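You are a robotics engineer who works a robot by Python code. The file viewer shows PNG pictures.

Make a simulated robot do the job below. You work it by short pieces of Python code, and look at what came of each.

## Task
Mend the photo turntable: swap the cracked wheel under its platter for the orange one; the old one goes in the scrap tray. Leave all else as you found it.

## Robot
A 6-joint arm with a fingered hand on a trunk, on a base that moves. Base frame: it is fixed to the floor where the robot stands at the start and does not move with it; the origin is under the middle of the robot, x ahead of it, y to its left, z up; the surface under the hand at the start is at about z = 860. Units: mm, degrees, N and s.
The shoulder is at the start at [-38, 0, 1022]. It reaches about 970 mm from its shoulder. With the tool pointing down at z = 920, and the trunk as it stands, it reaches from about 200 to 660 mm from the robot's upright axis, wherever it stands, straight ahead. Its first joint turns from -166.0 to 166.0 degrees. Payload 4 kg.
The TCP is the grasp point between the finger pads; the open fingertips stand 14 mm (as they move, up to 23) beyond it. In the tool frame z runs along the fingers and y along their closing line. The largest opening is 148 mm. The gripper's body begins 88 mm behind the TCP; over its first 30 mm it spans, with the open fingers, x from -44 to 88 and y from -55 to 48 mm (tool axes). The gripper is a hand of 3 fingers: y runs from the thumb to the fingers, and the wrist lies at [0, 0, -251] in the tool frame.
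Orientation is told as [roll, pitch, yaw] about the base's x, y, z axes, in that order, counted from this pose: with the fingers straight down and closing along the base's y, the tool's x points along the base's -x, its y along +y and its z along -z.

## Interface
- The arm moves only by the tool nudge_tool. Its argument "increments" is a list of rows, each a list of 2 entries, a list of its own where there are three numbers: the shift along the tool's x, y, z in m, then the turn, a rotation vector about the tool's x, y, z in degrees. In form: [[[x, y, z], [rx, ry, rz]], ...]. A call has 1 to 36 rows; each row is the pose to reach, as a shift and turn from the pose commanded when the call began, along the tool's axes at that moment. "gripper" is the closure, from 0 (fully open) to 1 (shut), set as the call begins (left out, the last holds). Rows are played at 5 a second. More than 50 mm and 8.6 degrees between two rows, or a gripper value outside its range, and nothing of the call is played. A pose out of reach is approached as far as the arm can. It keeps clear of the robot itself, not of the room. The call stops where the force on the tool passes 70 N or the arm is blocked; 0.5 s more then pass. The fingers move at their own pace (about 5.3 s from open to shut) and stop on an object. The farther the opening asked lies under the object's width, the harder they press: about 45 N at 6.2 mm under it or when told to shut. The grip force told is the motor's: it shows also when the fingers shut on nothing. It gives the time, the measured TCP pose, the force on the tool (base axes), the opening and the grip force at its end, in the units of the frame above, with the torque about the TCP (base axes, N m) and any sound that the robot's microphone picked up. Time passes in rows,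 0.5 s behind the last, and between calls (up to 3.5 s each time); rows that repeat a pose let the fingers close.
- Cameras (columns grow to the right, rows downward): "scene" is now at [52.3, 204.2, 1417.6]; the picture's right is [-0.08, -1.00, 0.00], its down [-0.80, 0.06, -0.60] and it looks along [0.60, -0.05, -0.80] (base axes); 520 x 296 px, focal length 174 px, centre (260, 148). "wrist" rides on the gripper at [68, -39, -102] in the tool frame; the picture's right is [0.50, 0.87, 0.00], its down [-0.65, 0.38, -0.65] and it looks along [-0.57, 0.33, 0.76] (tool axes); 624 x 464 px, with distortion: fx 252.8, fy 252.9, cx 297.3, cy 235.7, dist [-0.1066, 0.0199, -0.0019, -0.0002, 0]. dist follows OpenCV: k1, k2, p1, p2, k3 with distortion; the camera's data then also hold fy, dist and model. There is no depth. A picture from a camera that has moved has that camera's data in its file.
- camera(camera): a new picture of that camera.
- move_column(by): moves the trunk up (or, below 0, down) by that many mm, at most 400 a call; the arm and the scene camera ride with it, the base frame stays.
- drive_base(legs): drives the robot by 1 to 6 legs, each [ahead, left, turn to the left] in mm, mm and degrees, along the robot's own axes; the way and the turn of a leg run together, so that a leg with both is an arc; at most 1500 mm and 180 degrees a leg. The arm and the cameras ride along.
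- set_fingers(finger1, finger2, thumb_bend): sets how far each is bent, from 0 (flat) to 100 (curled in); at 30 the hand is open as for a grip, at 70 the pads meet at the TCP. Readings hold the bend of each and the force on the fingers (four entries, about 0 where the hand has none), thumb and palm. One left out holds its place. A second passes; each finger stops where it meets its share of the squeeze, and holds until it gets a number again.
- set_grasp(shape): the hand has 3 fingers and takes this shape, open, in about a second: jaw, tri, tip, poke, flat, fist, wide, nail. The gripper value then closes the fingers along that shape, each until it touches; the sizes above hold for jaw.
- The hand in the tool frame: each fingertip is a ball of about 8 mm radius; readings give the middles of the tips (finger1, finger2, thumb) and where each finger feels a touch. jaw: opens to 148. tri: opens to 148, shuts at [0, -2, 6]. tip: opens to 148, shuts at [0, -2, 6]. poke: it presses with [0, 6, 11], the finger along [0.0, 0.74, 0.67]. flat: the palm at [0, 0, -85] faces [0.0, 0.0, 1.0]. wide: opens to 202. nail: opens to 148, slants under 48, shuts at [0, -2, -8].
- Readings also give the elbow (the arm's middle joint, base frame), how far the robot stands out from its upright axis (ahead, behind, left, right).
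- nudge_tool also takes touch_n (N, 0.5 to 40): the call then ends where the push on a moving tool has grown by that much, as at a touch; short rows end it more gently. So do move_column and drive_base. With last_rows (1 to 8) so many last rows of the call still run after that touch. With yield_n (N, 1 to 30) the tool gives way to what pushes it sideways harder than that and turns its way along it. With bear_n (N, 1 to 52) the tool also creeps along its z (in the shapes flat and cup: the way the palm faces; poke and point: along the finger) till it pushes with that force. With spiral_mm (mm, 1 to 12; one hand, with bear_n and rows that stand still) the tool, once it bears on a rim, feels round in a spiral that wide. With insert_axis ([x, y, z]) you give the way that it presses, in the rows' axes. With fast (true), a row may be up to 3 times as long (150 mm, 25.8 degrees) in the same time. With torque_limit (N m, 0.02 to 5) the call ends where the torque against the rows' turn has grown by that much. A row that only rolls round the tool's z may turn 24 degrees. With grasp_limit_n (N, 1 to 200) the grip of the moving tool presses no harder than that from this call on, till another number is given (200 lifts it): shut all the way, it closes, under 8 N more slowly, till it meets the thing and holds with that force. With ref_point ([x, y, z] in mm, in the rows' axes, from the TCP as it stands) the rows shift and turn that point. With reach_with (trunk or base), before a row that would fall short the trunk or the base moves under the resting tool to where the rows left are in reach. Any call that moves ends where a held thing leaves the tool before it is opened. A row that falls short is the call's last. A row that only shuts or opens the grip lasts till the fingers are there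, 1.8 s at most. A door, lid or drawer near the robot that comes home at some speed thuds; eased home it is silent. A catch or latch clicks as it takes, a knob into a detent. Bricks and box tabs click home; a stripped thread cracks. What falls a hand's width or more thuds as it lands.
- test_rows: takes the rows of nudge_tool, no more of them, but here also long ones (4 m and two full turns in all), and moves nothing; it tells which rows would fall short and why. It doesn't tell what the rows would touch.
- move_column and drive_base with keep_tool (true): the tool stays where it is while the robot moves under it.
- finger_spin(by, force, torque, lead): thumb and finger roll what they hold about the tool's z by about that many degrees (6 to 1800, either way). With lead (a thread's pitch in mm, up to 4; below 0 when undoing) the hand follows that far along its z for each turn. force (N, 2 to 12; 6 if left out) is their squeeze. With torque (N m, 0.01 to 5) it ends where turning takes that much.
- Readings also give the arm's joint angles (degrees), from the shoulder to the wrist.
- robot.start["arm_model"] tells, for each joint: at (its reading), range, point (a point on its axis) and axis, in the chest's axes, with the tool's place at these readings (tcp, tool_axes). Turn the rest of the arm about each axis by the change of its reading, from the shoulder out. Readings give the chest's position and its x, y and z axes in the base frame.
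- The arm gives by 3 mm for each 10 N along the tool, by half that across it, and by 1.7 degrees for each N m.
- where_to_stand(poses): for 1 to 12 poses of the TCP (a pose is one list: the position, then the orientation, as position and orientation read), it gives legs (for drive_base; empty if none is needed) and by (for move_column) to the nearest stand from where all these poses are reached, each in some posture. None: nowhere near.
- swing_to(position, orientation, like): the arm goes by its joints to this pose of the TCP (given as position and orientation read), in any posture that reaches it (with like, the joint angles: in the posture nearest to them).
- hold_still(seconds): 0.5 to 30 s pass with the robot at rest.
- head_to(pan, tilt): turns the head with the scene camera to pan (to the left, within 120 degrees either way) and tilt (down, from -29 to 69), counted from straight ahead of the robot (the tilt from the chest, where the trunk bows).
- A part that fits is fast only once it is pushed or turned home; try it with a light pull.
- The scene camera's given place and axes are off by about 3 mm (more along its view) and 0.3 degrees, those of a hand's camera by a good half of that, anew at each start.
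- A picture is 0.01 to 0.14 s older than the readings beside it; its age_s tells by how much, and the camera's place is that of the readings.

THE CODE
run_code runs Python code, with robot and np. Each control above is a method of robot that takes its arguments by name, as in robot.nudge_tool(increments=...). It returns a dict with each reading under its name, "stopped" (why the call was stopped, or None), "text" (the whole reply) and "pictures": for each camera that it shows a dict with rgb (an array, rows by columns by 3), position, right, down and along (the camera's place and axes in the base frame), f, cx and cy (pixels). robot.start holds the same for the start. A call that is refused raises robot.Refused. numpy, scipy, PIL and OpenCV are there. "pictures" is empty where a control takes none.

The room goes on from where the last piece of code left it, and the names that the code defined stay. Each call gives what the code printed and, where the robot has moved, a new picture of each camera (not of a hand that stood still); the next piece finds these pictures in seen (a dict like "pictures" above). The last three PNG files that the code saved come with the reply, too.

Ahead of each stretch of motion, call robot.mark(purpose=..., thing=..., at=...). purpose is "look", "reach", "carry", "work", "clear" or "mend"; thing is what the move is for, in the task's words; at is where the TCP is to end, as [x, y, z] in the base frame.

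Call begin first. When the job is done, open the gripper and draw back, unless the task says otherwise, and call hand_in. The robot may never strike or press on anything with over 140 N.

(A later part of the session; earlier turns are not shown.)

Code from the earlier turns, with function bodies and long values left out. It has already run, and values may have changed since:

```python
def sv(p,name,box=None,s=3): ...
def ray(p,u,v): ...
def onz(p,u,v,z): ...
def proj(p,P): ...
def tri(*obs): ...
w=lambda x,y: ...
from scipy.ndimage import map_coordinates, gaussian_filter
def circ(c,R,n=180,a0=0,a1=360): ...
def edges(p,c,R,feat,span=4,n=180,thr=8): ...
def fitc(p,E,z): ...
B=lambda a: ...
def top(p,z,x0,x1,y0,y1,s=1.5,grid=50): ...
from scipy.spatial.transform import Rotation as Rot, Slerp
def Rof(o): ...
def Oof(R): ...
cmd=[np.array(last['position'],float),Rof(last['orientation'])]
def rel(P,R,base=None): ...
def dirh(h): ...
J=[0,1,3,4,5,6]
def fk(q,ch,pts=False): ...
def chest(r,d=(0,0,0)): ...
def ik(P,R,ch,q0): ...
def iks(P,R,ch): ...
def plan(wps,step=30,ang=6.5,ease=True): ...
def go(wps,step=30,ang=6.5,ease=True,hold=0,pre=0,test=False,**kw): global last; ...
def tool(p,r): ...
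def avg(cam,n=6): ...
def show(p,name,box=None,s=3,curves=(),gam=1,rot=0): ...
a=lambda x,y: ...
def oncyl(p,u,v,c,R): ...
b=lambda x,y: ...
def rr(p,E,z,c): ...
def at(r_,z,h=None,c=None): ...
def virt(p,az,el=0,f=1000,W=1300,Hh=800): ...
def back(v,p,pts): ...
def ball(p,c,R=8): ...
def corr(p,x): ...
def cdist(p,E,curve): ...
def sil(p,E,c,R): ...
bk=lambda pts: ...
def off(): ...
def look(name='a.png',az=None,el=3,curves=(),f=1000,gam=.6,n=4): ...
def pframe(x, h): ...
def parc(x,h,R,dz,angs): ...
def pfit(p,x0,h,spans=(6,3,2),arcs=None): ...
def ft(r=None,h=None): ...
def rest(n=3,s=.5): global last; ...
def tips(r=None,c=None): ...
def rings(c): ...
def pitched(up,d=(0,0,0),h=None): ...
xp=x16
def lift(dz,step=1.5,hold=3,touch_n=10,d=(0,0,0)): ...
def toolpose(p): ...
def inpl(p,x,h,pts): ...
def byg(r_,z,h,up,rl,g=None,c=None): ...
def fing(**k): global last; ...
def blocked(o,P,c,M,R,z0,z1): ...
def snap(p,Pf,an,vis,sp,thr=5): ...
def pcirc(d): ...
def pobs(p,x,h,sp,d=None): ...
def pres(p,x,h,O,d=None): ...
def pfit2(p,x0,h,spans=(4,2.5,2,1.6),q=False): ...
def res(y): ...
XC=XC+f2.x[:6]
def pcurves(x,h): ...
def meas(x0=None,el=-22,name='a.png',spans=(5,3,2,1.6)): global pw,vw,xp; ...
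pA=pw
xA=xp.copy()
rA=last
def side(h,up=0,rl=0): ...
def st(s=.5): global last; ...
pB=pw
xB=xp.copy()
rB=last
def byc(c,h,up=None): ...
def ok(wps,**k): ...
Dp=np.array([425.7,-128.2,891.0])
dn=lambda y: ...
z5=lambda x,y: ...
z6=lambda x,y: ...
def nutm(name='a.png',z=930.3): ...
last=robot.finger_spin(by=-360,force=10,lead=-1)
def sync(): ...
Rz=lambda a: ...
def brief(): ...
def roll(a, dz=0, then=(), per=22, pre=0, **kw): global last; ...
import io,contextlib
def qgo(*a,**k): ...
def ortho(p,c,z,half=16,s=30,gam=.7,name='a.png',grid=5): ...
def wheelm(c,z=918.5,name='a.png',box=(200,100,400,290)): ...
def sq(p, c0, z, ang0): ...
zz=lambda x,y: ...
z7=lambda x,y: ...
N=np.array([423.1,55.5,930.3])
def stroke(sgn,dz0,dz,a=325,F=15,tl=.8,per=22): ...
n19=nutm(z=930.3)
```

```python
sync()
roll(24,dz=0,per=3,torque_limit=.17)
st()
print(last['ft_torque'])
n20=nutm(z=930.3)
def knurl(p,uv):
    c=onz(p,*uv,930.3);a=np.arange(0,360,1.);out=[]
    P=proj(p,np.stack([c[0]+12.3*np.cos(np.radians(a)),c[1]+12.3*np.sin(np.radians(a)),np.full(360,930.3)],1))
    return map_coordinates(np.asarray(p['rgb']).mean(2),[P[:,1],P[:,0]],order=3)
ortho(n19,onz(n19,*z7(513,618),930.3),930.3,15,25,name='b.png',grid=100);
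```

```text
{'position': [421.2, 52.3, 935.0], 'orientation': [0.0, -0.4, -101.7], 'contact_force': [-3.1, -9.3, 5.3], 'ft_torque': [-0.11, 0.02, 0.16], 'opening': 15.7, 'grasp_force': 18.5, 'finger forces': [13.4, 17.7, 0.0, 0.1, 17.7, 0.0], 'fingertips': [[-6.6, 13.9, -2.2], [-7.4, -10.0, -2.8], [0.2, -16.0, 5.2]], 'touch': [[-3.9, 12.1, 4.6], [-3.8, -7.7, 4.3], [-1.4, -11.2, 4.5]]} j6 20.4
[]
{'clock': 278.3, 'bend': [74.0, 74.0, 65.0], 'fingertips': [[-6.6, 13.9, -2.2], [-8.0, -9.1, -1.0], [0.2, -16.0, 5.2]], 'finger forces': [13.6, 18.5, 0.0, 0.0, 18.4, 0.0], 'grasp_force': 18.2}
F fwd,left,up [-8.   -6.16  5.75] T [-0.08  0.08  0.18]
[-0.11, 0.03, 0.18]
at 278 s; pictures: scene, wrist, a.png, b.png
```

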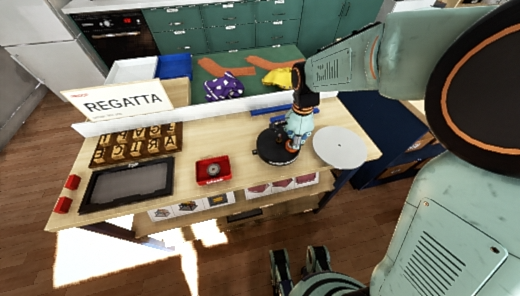

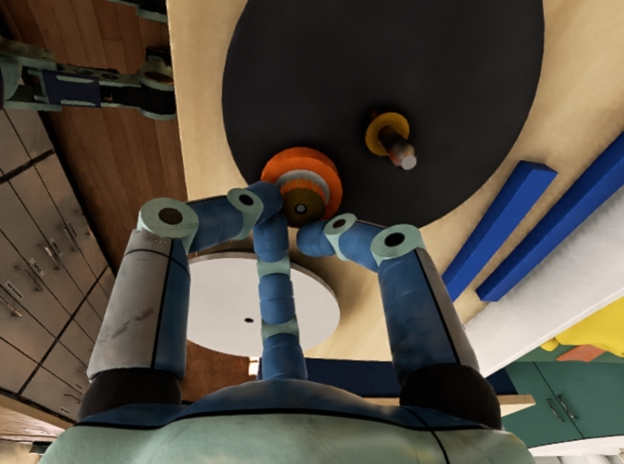

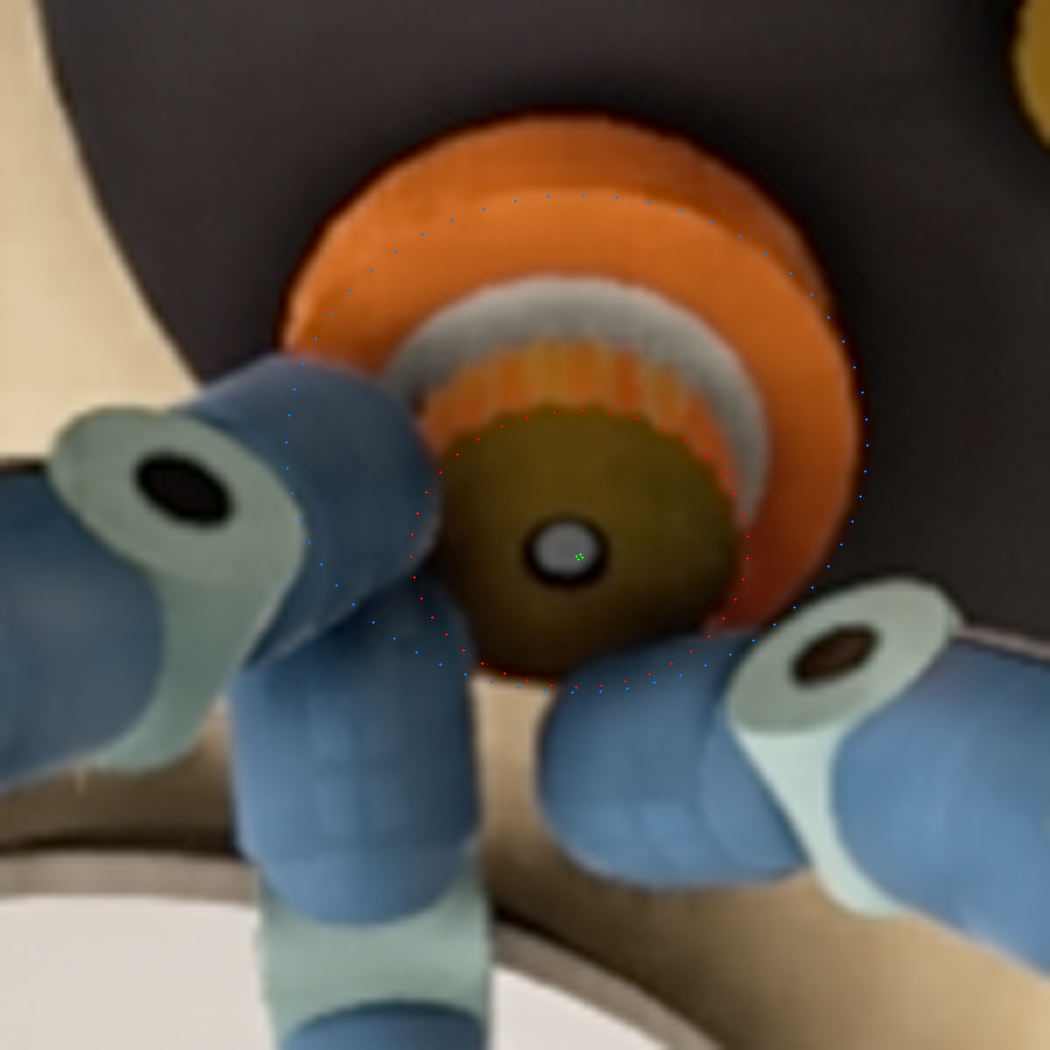

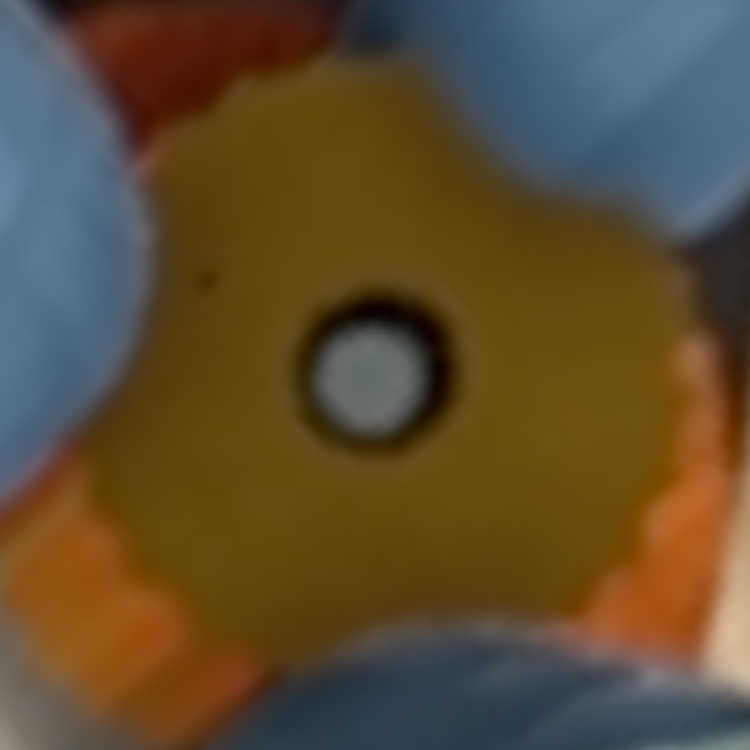

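```python
robot.mark(purpose='clear',thing='nut',at=[423,56,975])
qgo([([423,56,975],dn(-102))],pre=3,step=12,gripper=0.72)
n21=corr(avg('wrist'),XC);show(n21,'a.png',(220,100,420,240),6,gam=.7)
ch=chest(last);H=30;UP=1;RL=180
Pe=at(118,912.3,c=Dp)-np.array([.5,0,-2.8]);Re=side(H,UP,RL)
Rm=Slerp([0,1],Rot.from_matrix([cmd[1],Re]))([.1,.5,.9]).as_matrix()
wps=[([420,35,1005],Rm[0]),([380,-95,1025],Rm[1]),([324,-185,975],Rm[2]),(Pe,Re)]
q=np.array(last['joint angles'])[J]
for P,R in plan(wps,22,8):
    q,e=ik(P,R,ch,q);T=np.array([P+R@np.array(t) for t in([71,41,6],[-71,41,6],[0,-82,6],[88,-50,-102])]);print(q.round(0),T[:,2].round(0),np.hypot(*(T-Dp)[:,:2].T).round(0))
ok(wps,step=22,ang=8)
```

```text
{'position': [423.1, 53.6, 974.5], 'orientation': [0.3, -0.1, -102.0], 'contact_force': [0.2, 0.4, 0.7], 'ft_torque': [0.0, 0.02, 0.02], 'opening': 40.8, 'grasp_force': 0.0, 'finger forces': [0.0, 0.0, 0.0, 0.1, 0.1, 0.0], 'fingertips': [[25.0, 14.3, 6.5], [-24.6, 14.5, 6.1], [-0.2, -28.5, 6.0]]} j6 20.3
[ -5.   6. 102.   2.  61.  19.] [ 981.  974.  980. 1092.] [244. 102. 217. 273.]
[ -0.   5. 101.  10.  64.  16.] [1003.  983. 1001. 1117.] [229.  90. 213. 252.]
[  5.   4. 102.  17.  66.  13.] [1013.  982. 1012. 1132.] [211.  78. 207. 228.]
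[ 11.   4. 102.  24.  68.  10.] [1021.  978. 1021. 1143.] [189.  66. 199. 200.]
[ 16.   5. 103.  30.  71.   8.] [1027.  975. 1030. 1152.] [165.  57. 188. 168.]
[ 22.   6. 104.  36.  74.   5.] [1032.  972. 1039. 1159.] [140.  53. 175. 135.]
[ 28.   7. 105.  41.  77.   4.] [1035.  968. 1048. 1163.] [113.  55. 162. 101.]
[ 33.   8. 106.  46.  80.   3.] [1036.  965. 1056. 1166.] [ 87.  63. 148.  67.]
[ 37.  10. 108.  50.  83.   2.] [1036.  962. 1064. 1165.] [ 63.  73. 135.  36.]
[ 42.  11. 109.  54.  86.   2.] [1035.  959. 1070. 1163.] [ 42.  83. 124.  22.]
[ 45.  13. 111.  58.  89.   2.] [1031.  956. 1076. 1157.] [ 27.  93. 113.  42.]
[ 49.  15. 113.  61.  91.   3.] [1024.  952. 1079. 1148.] [ 28. 105. 104.  73.]
[ 53.  17. 115.  64.  93.   3.] [1015.  948. 1079. 1136.] [ 46. 116.  99. 105.]
[ 56.  20. 117.  67.  95.   3.] [1004.  943. 1078. 1121.] [ 67. 126.  97. 136.]
[ 59.  23. 120.  70.  97.   4.] [ 990.  937. 1074. 1104.] [ 87. 135.  99. 165.]
[ 61.  25. 122.  73.  98.   5.] [ 975.  932. 1069. 1084.] [105. 140. 103. 189.]
[ 63.  28. 125.  76.  99.   5.] [ 959.  926. 1061. 1063.] [118. 142. 107. 209.]
[ 63.  30. 128.  80.  99.   5.] [ 942.  920. 1052. 1041.] [125. 140. 109. 221.]
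[ 63.  34. 130.  83. 100.   4.] [ 919.  905. 1034. 1014.] [128. 137. 111. 229.]
[ 63.  39. 132.  86. 100.   2.] [ 889.  885. 1010.  980.] [131. 134. 113. 235.]
[ 63.  41. 132.  88. 101.   1.] [874. 874. 997. 963.] [132. 133. 114. 238.]
21 every row is in reach
at 282 s; pictures: scene, wrist, a.png
```

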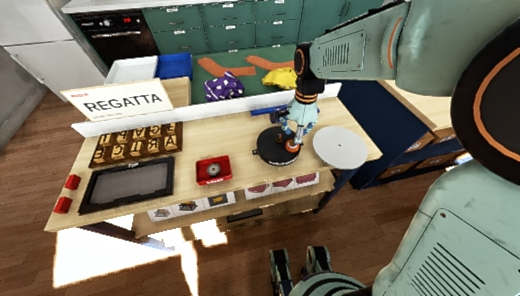

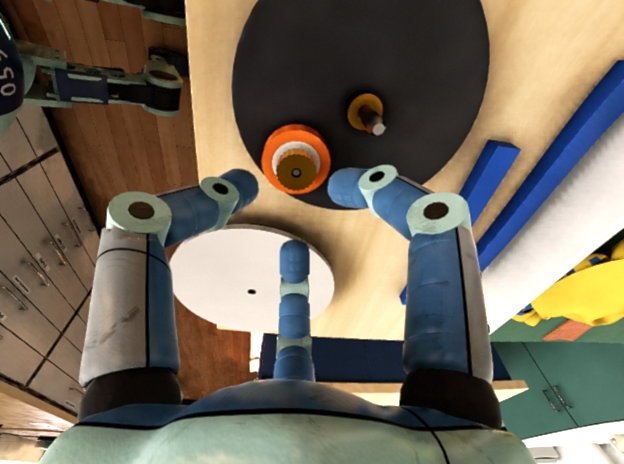

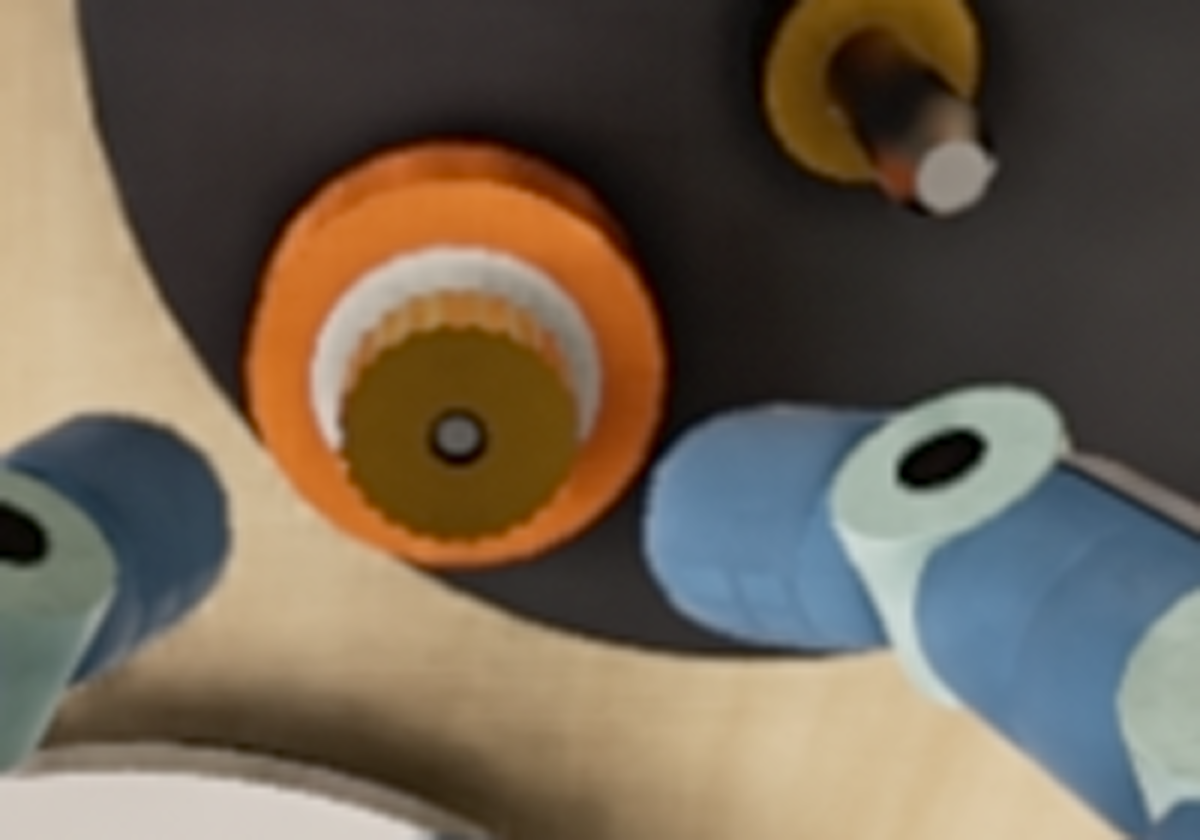

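```python
robot.mark(purpose='reach',thing='platter',at=list(at(67,913,c=Dp)))
last=robot.set_grasp(shape='jaw')
qgo(wps,step=22,ang=8,gripper=0.05,grasp_limit_n=12);tips(c=Dp)
meas([*Dp,0,0]);print(inpl(pw,xp,H,last['fingertips']));print(inpl(pA,xA,47,rA['fingertips']));print(inpl(pB,xB,47,rB['fingertips']+[[0,0,0]]));print(off())
```

```text
{'position': [324.0, -189.5, 915.1], 'orientation': [-91.2, 0.3, 120.1], 'contact_force': [0.9, -0.8, 0.0], 'ft_torque': [0.03, -0.06, 0.0], 'opening': 140.1, 'grasp_force': 0.1, 'finger forces': [0.0, 0.0, 0.0, 0.0, 0.1, 0.0], 'fingertips': [[67.8, 39.2, 6.3], [-67.9, 39.3, 6.2], [-0.1, -78.1, 6.2]]} j6 1.3
tips out,left,z [[111.5, -70.2, 876.4], [111.8, 65.5, 875.6], [114.2, -1.7, 993.3]]
platter [ 425.87 -127.99  890.78    0.24    0.15] [89, 43, 35] 0.12
([[112.8, -69.1, -14.2], [113.0, 66.6, -14.9], [114.9, -0.8, 102.8]], 'relpitch', np.float64(0.9), 'relroll', np.float64(0.2))
([[62.5, -66.9, -16.6], [62.2, 68.9, -17.0], [60.3, 1.1, 99.3]], 'relpitch', np.float64(-0.9), 'relroll', np.float64(0.1))
([[59.7, -67.0, -13.1], [60.2, 68.1, -12.8], [87.4, 0.2, 6.3], [69.5, 1.0, 34.1]], 'relpitch', np.float64(6.6), 'relroll', np.float64(0.1))
[ 0.99 -2.3   0.  ]
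at 288 s; pictures: scene, wrist, a.png
```

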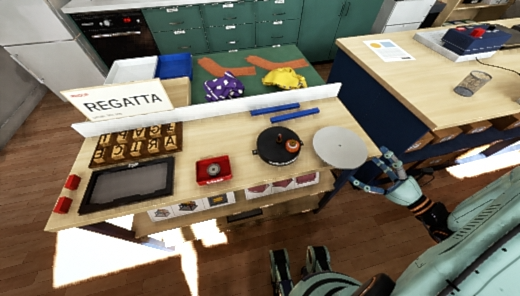

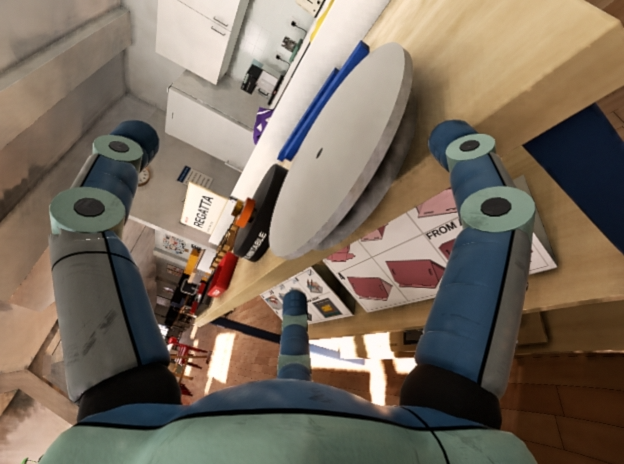

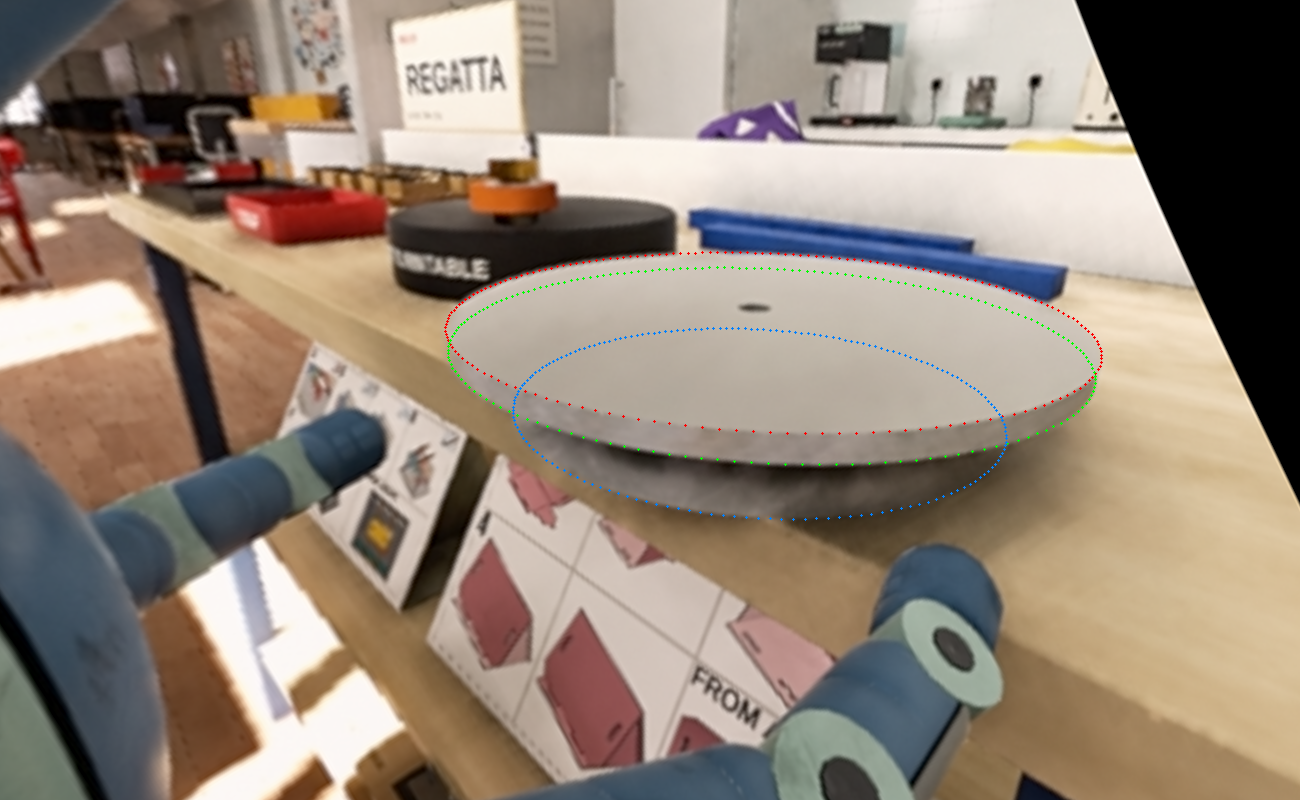

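```python
GP=np.array([0,39.2,6.]);UP=3
P1,R1=pitched(UP,dirh(H)*14+dirh(H+90)*1.3+[0,0,-2.8])
qgo([(P1,R1),(P1+dirh(H)*38,None)],step=5,touch_n=4);tips(c=Dp)
meas(xp,name='b.png');print(inpl(pw,xp,H,last['fingertips']));print(off())
```

```text
{'position': [366.5, -164.9, 912.7], 'orientation': [-93.3, 0.2, 120.2], 'contact_force': [0.0, -0.4, 0.5], 'ft_torque': [0.0, 0.0, 0.0], 'opening': 140.1, 'grasp_force': 0.1, 'finger forces': [0.1, 0.0, 0.1, 0.0, 0.0, 0.0], 'fingertips': [[67.8, 39.2, 6.3], [-67.9, 39.3, 6.2], [-0.1, -78.1, 6.2]]} j6 1.2
tips out,left,z [[60.8, -70.1, 874.2], [61.4, 65.6, 873.6], [67.9, -1.8, 991.0]]
platter [ 426.84 -127.21  890.44    0.11    0.04] [93, 37, 19] 0.11
([[61.0, -68.5, -16.7], [61.5, 67.2, -17.1], [67.6, -0.3, 100.3]], 'relpitch', np.float64(3.1), 'relroll', np.float64(0.1))
[ 0.29 -4.15  0.66]
at 290 s; pictures: scene, wrist, a.png, b.png
```

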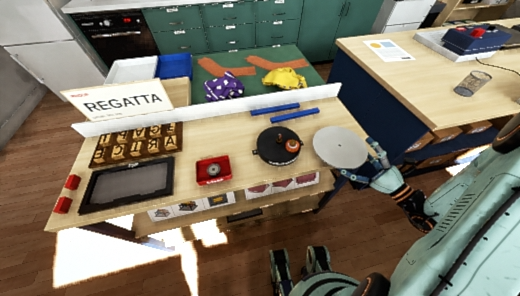

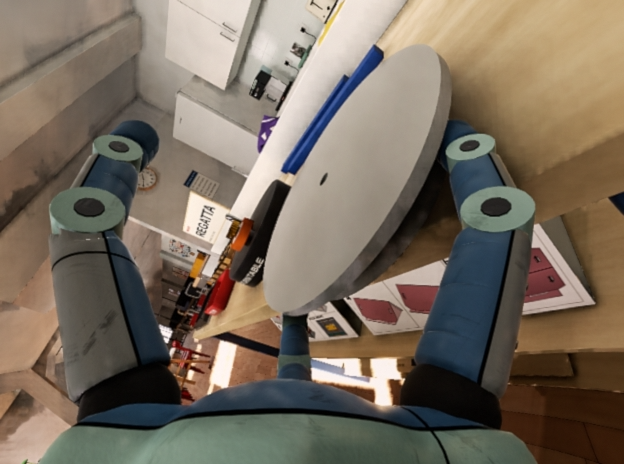

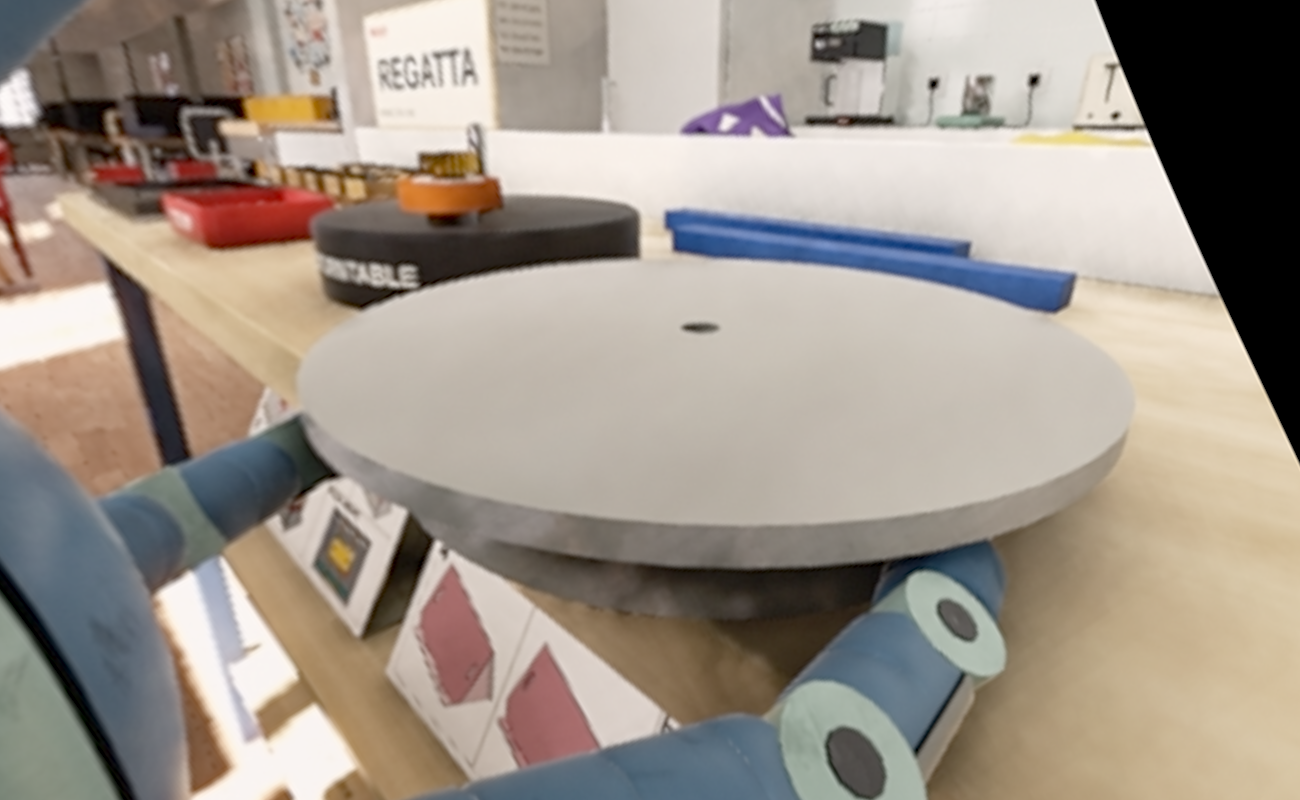

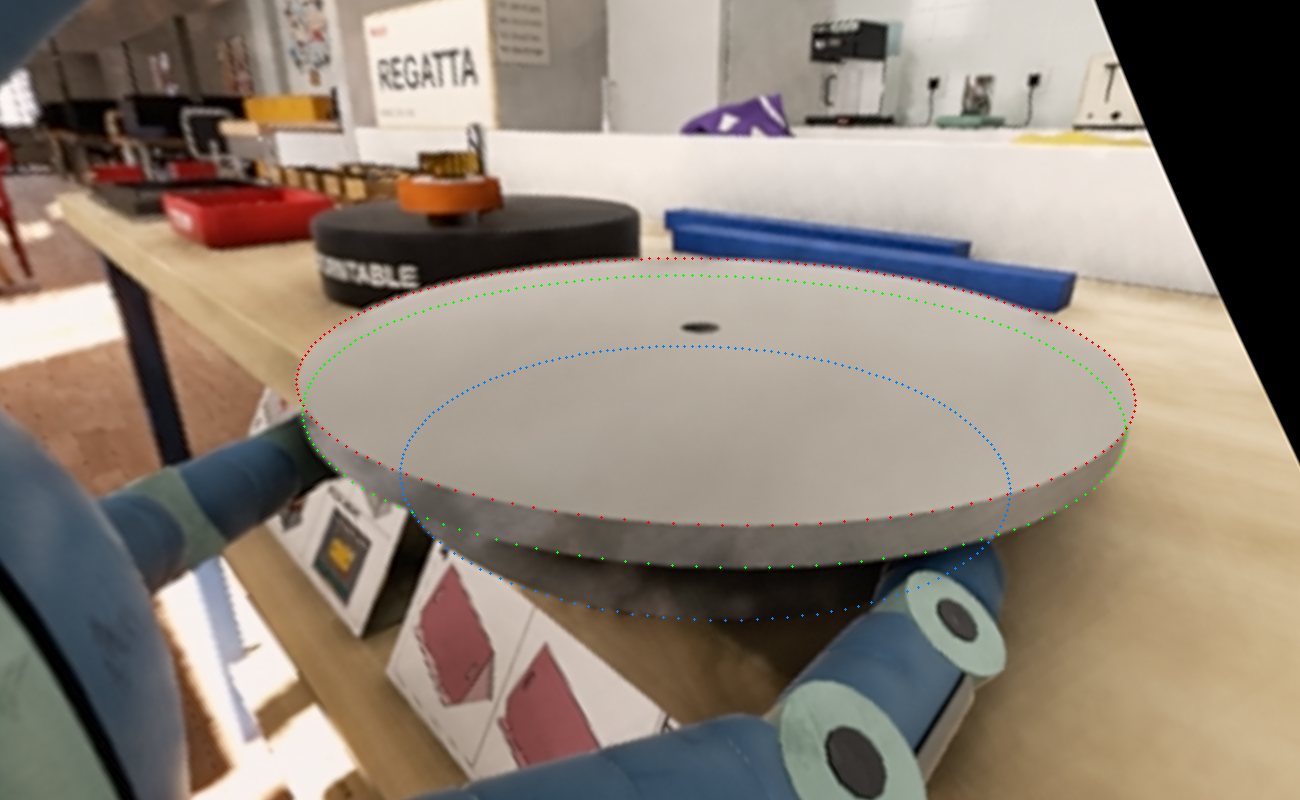

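```python
meas()
print(xp, inpl(pw,xp,H,last['fingertips']))
p=robot.camera(camera='scene')['pictures']['scene']
from PIL import Image
Image.fromarray(p['rgb']).resize((1560,888),Image.BICUBIC).save('b.png')
```

```text
platter [ 426.83 -127.21  890.44    0.11    0.04] [93, 38, 19] 0.1
[ 426.83 -127.21  890.44    0.11    0.04] ([[61.0, -68.5, -16.7], [61.5, 67.2, -17.1], [67.6, -0.3, 100.3]], 'relpitch', np.float64(3.1), 'relroll', np.float64(0.1))
at 290 s; pictures: a.png, b.png
```

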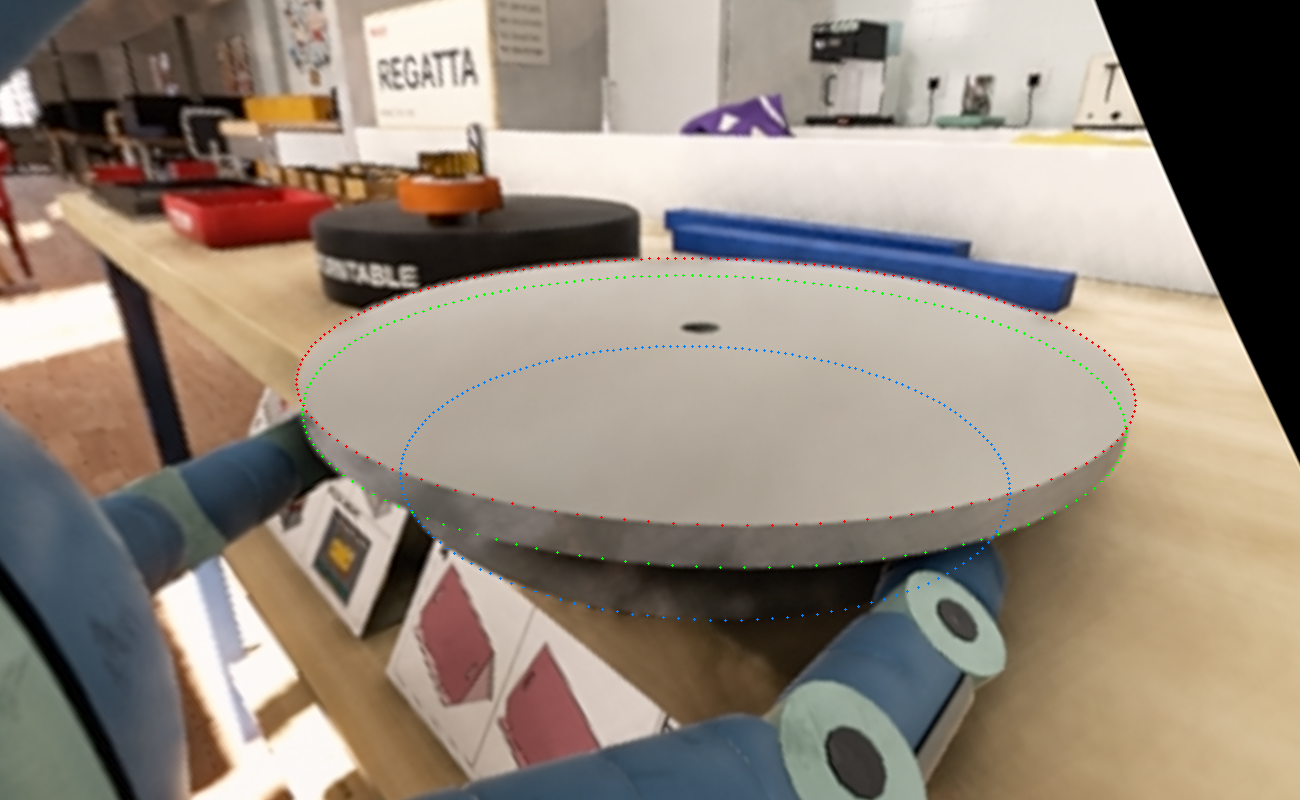

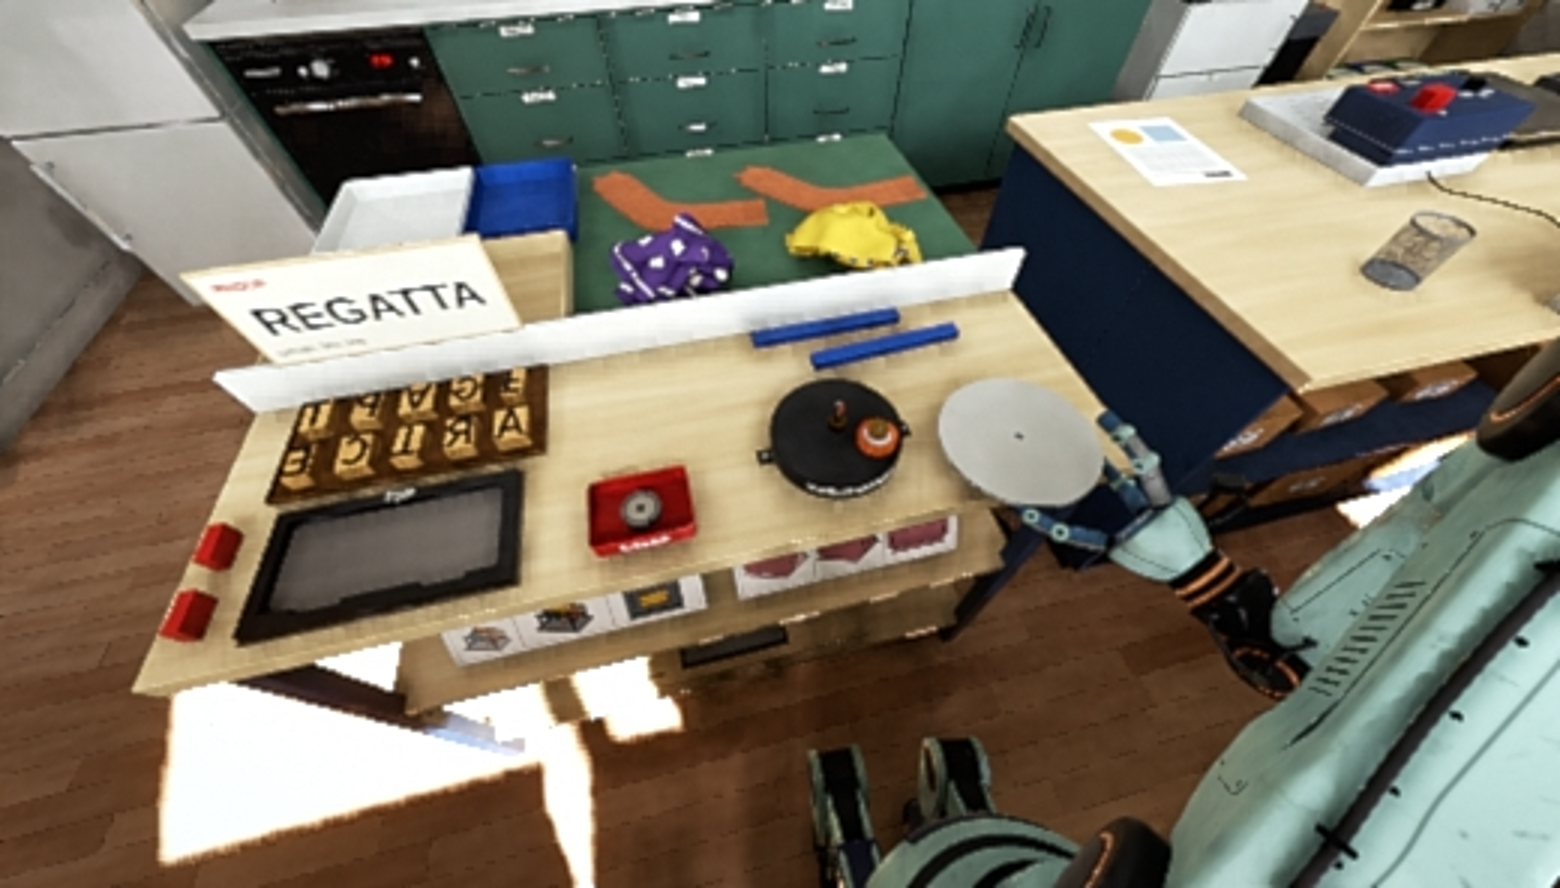

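```python
UP=7.2
w=pitched(UP,np.array([0,0,10.0]))
robot.mark(purpose='reach',thing='platter',at=[float(v) for v in w[0]])
qgo([w],step=4,ang=2)
ft()
fing(thumb_bend=91)
for i in range(4):
    if last['fingertips'][2][2]<=-18: break
    st()
print(last['fingertips'])
if last['fingertips'][2][2]<=-18:
    fing(thumb_bend=100); ft()
meas(); print(inpl(pw,xp,H,last['fingertips']))
```

```text
{'position': [364.2, -165.3, 920.8], 'orientation': [-97.3, 0.2, 120.2], 'contact_force': [0.3, -0.7, -1.5], 'ft_torque': [0.0, -0.01, 0.02], 'opening': 140.9, 'grasp_force': 0.1, 'finger forces': [1.0, 0.7, 0.0, 0.0, 0.0, 0.0], 'fingertips': [[67.7, 39.8, 5.6], [-68.3, 40.0, 6.4], [-0.1, -78.1, 6.2]], 'touch': [[67.2, 33.2, 7.3], [-67.4, 33.1, 7.1], None]} j6 0.0
F fwd,left,up [-0.09 -0.76 -1.5 ] T [-0.   -0.01  0.02]
{'stopped': None, 'position': [364.1, -165.3, 920.7], 'orientation': [-97.3, 0.2, 120.2], 'bend': [32.0, 32.0, 39.0], 'fingertips': [[68.2, 39.7, 6.2], [-68.0, 39.3, 5.8], [-0.5, -30.3, 9.2]], 'touch': [[67.2, 32.2, 7.0], [-68.0, 32.0, 6.6], None], 'finger forces': [0.9, 0.7, 0.1, 0.1, 0.0, 0.0], 'grasp_force': 1.0}
{'clock': 293.5, 'bend': [32.0, 32.0, 62.0], 'fingertips': [[68.2, 39.7, 6.2], [-68.0, 39.3, 5.8], [0.3, -27.1, 7.8]], 'finger forces': [0.9, 0.7, 0.1, 0.0, 0.1, 0.0], 'grasp_force': 0.7}
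F fwd,left,up [ 0.05  0.39 -0.24] T [0.02 0.01 0.02]
{'clock': 294.0, 'bend': [32.0, 32.0, 62.0], 'fingertips': [[68.2, 39.7, 6.2], [-68.0, 39.3, 5.8], [0.3, -27.1, 7.8]], 'finger forces': [0.9, 0.7, 0.1, 0.0, 0.0, 0.1], 'grasp_force': 1.1}
F fwd,left,up [ 0.4  -0.06 -0.38] T [-0.01 -0.    0.02]
{'clock': 294.5, 'bend': [32.0, 32.0, 62.0], 'fingertips': [[68.2, 39.7, 6.2], [-68.0, 39.3, 5.8], [0.3, -27.1, 7.8]], 'finger forces': [0.9, 0.7, 0.1, 0.0, 0.0, 0.0], 'grasp_force': 0.5}
F fwd,left,up [-0.11  0.56 -0.16] T [0.01 0.08 0.02]
{'clock': 295.0, 'bend': [32.0, 32.0, 62.0], 'fingertips': [[68.2, 39.7, 6.2], [-68.0, 39.3, 5.8], [0.3, -27.1, 7.8]], 'finger forces': [0.9, 0.7, 0.1, 0.1, 0.0, 0.1], 'grasp_force': 0.9}
F fwd,left,up [-0.29 -0.39 -0.15] T [0. 0. 0.]
[[68.2, 39.7, 6.2], [-68.0, 39.3, 5.8], [0.3, -27.1, 7.8]]
platter [ 425.02 -129.84  891.74   -0.9     1.34] [75, 7, 11] 0.29
([[58.3, -69.1, -8.6], [58.9, 67.1, -11.6], [66.5, 0.4, 56.1]], 'relpitch', np.float64(8.3), 'relroll', np.float64(1.4))
at 295 s; pictures: scene, wrist, a.png
```

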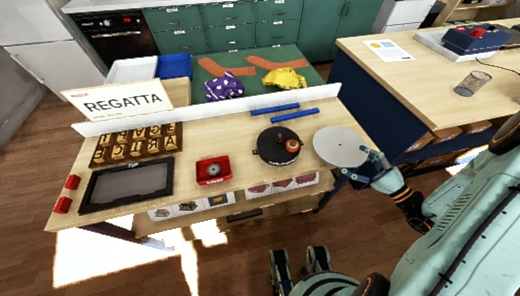

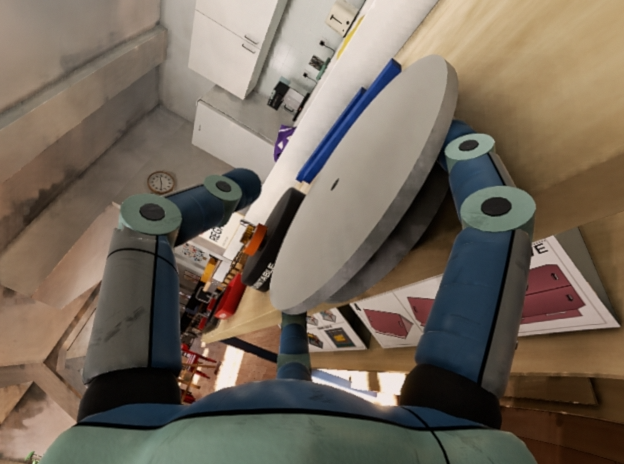

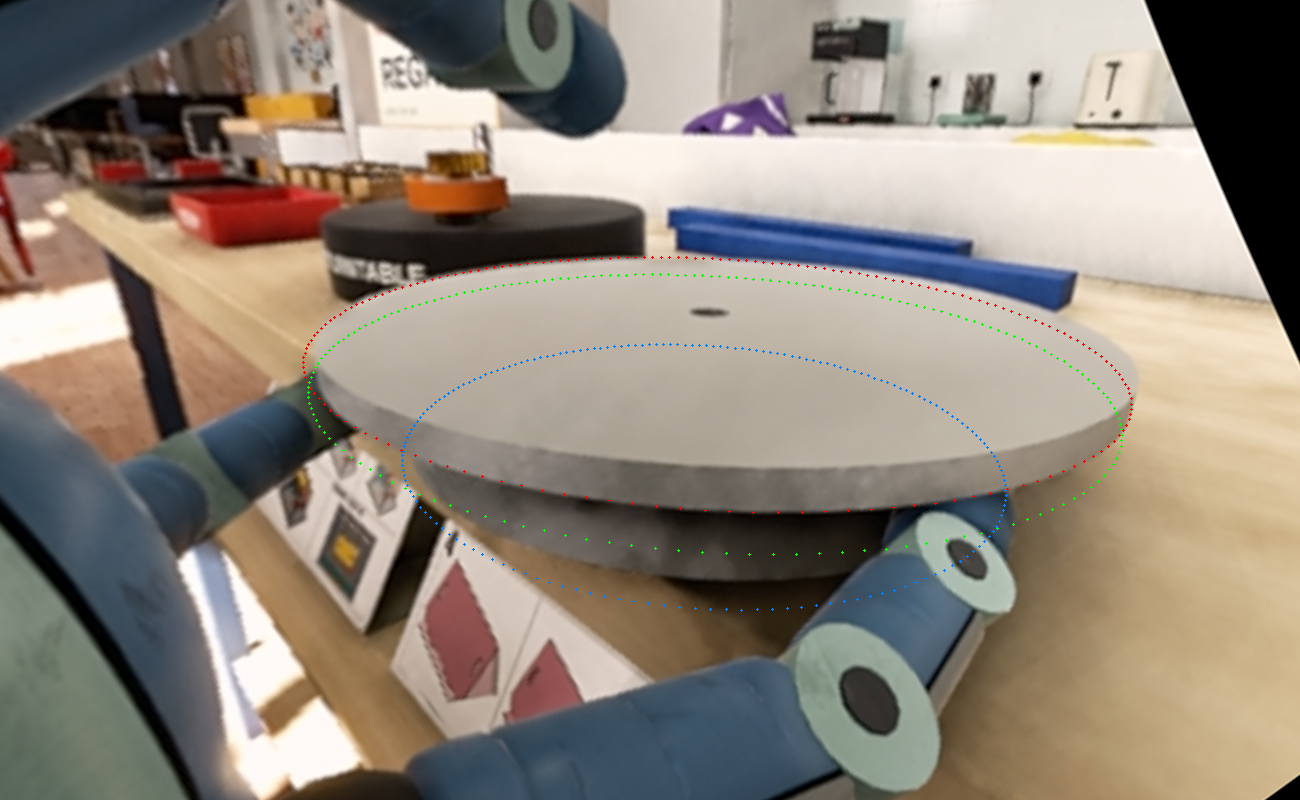

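```python
fing(thumb_bend=91); ft()
print(last['text'])
```

```text
{'stopped': None, 'position': [364.1, -165.3, 920.7], 'orientation': [-97.3, 0.2, 120.2], 'bend': [32.0, 32.0, 73.0], 'fingertips': [[68.2, 39.7, 6.2], [-68.0, 39.3, 5.8], [0.1, 6.8, -9.2]], 'touch': [[68.1, 32.0, 7.3], [-68.1, 32.3, 6.3], None], 'finger forces': [0.9, 0.7, 0.0, 0.0, 0.0, 0.1], 'grasp_force': 1.3}
F fwd,left,up [0.13 0.25 0.13] T [-0.   -0.01  0.02]
clock: 296.0
position: [364.1, -165.3, 920.7]
orientation: [-97.3, 0.2, 120.2]
contact_force: [-0.3, 1.0, -0.5]
mean force: [-0.01, 0.28, 0.13]
ft_torque: [0.0, -0.01, 0.02]
opening: 61.6
grasp_force: 1.3
shape: fingers
bend: [32.0, 32.0, 73.0]
finger forces: [0.9, 0.7, 0.0, 0.0, 0.0, 0.1]
fingertips: [[68.2, 39.7, 6.2], [-68.0, 39.3, 5.8], [0.1, 6.8, -9.2]]
touch: [[68.1, 32.0, 7.3], [-68.1, 32.3, 6.3], -]
joint angles: [54.2, 43.6, 0.0, 130.7, 96.2, 106.3, 0.1]
elbow: [172.3, -230.8, 1230.2]
trunk travel left (down, up): [-172.0, 145.0]
robot x, y, heading: [-0.9, 0.8, 0.3]
stands out: [420.0, 313.0, 340.0, 346.0]
chest position: [-67.7, 0.1, 1027.4]
chest axes: [[0.982, 0.0, -0.1887], [0.0, 1.0, 0.0], [0.1887, 0.0, 0.982]]
head pan, tilt: [-4.5, 53.3]
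at 296 s; pictures: scene, wrist
```

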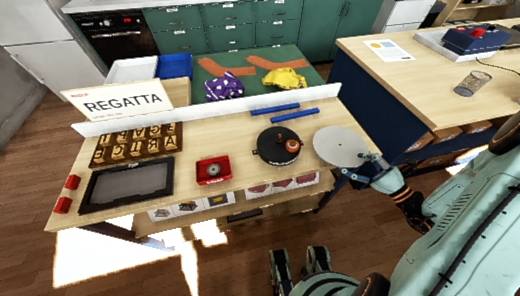

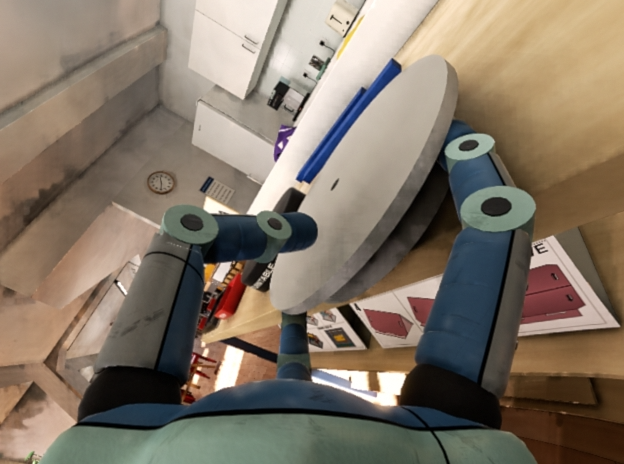

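```python
r=robot.camera(camera='wrist'); print(r['text'])
meas([426.8,-127.2,893.5,-3,0]); print(inpl(pw,xp,H,r.get('fingertips',last['fingertips'])))
```

```text
taken
platter [ 427.61 -128.66  894.45   -2.19   -0.01] [78, 38, 30] 0.19
([[60.8, -68.5, -14.3], [61.5, 67.7, -14.2], [81.7, -0.4, 15.4]], 'relpitch', np.float64(9.6), 'relroll', np.float64(0.1))
at 296 s; pictures: a.png
```

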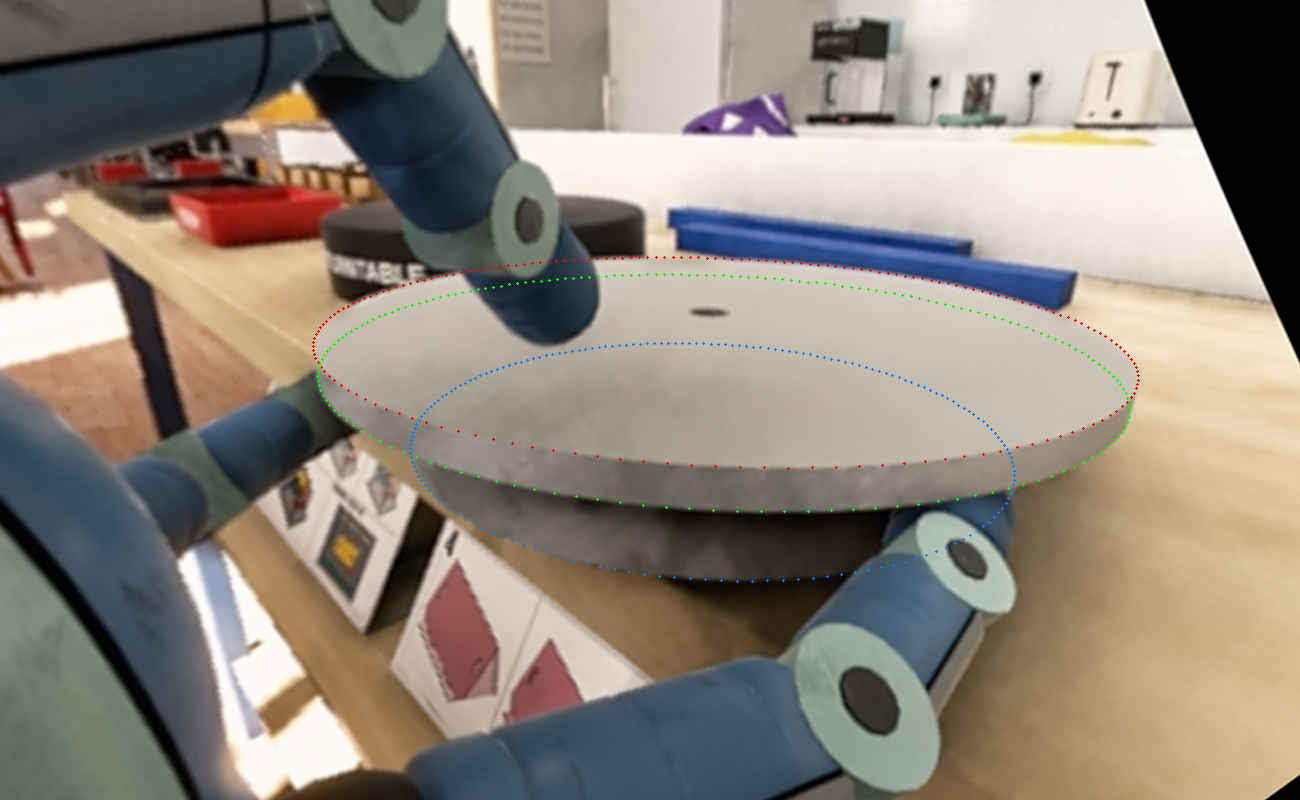

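```python
st()
if last['fingertips'][2][2]<=-18:
    fing(thumb_bend=100); ft()
meas(); print(inpl(pw,xp,H,last['fingertips']))
```

```text
{'clock': 296.5, 'bend': [32.0, 32.0, 73.0], 'fingertips': [[68.2, 39.7, 6.2], [-68.0, 39.3, 5.8], [-0.3, 7.5, -9.7]], 'finger forces': [0.9, 0.8, 0.0, 0.0, 0.1, 0.1], 'grasp_force': 1.0}
F fwd,left,up [ 0.08 -0.08 -0.2 ] T [0.   0.02 0.01]
platter [ 427.63 -128.65  894.46   -2.18    0.  ] [76, 37, 30] 0.13
([[60.9, -68.5, -14.3], [61.6, 67.7, -14.2], [82.0, -0.0, 14.7]], 'relpitch', np.float64(9.6), 'relroll', np.float64(0.1))
at 297 s; pictures: scene, wrist, a.png
```

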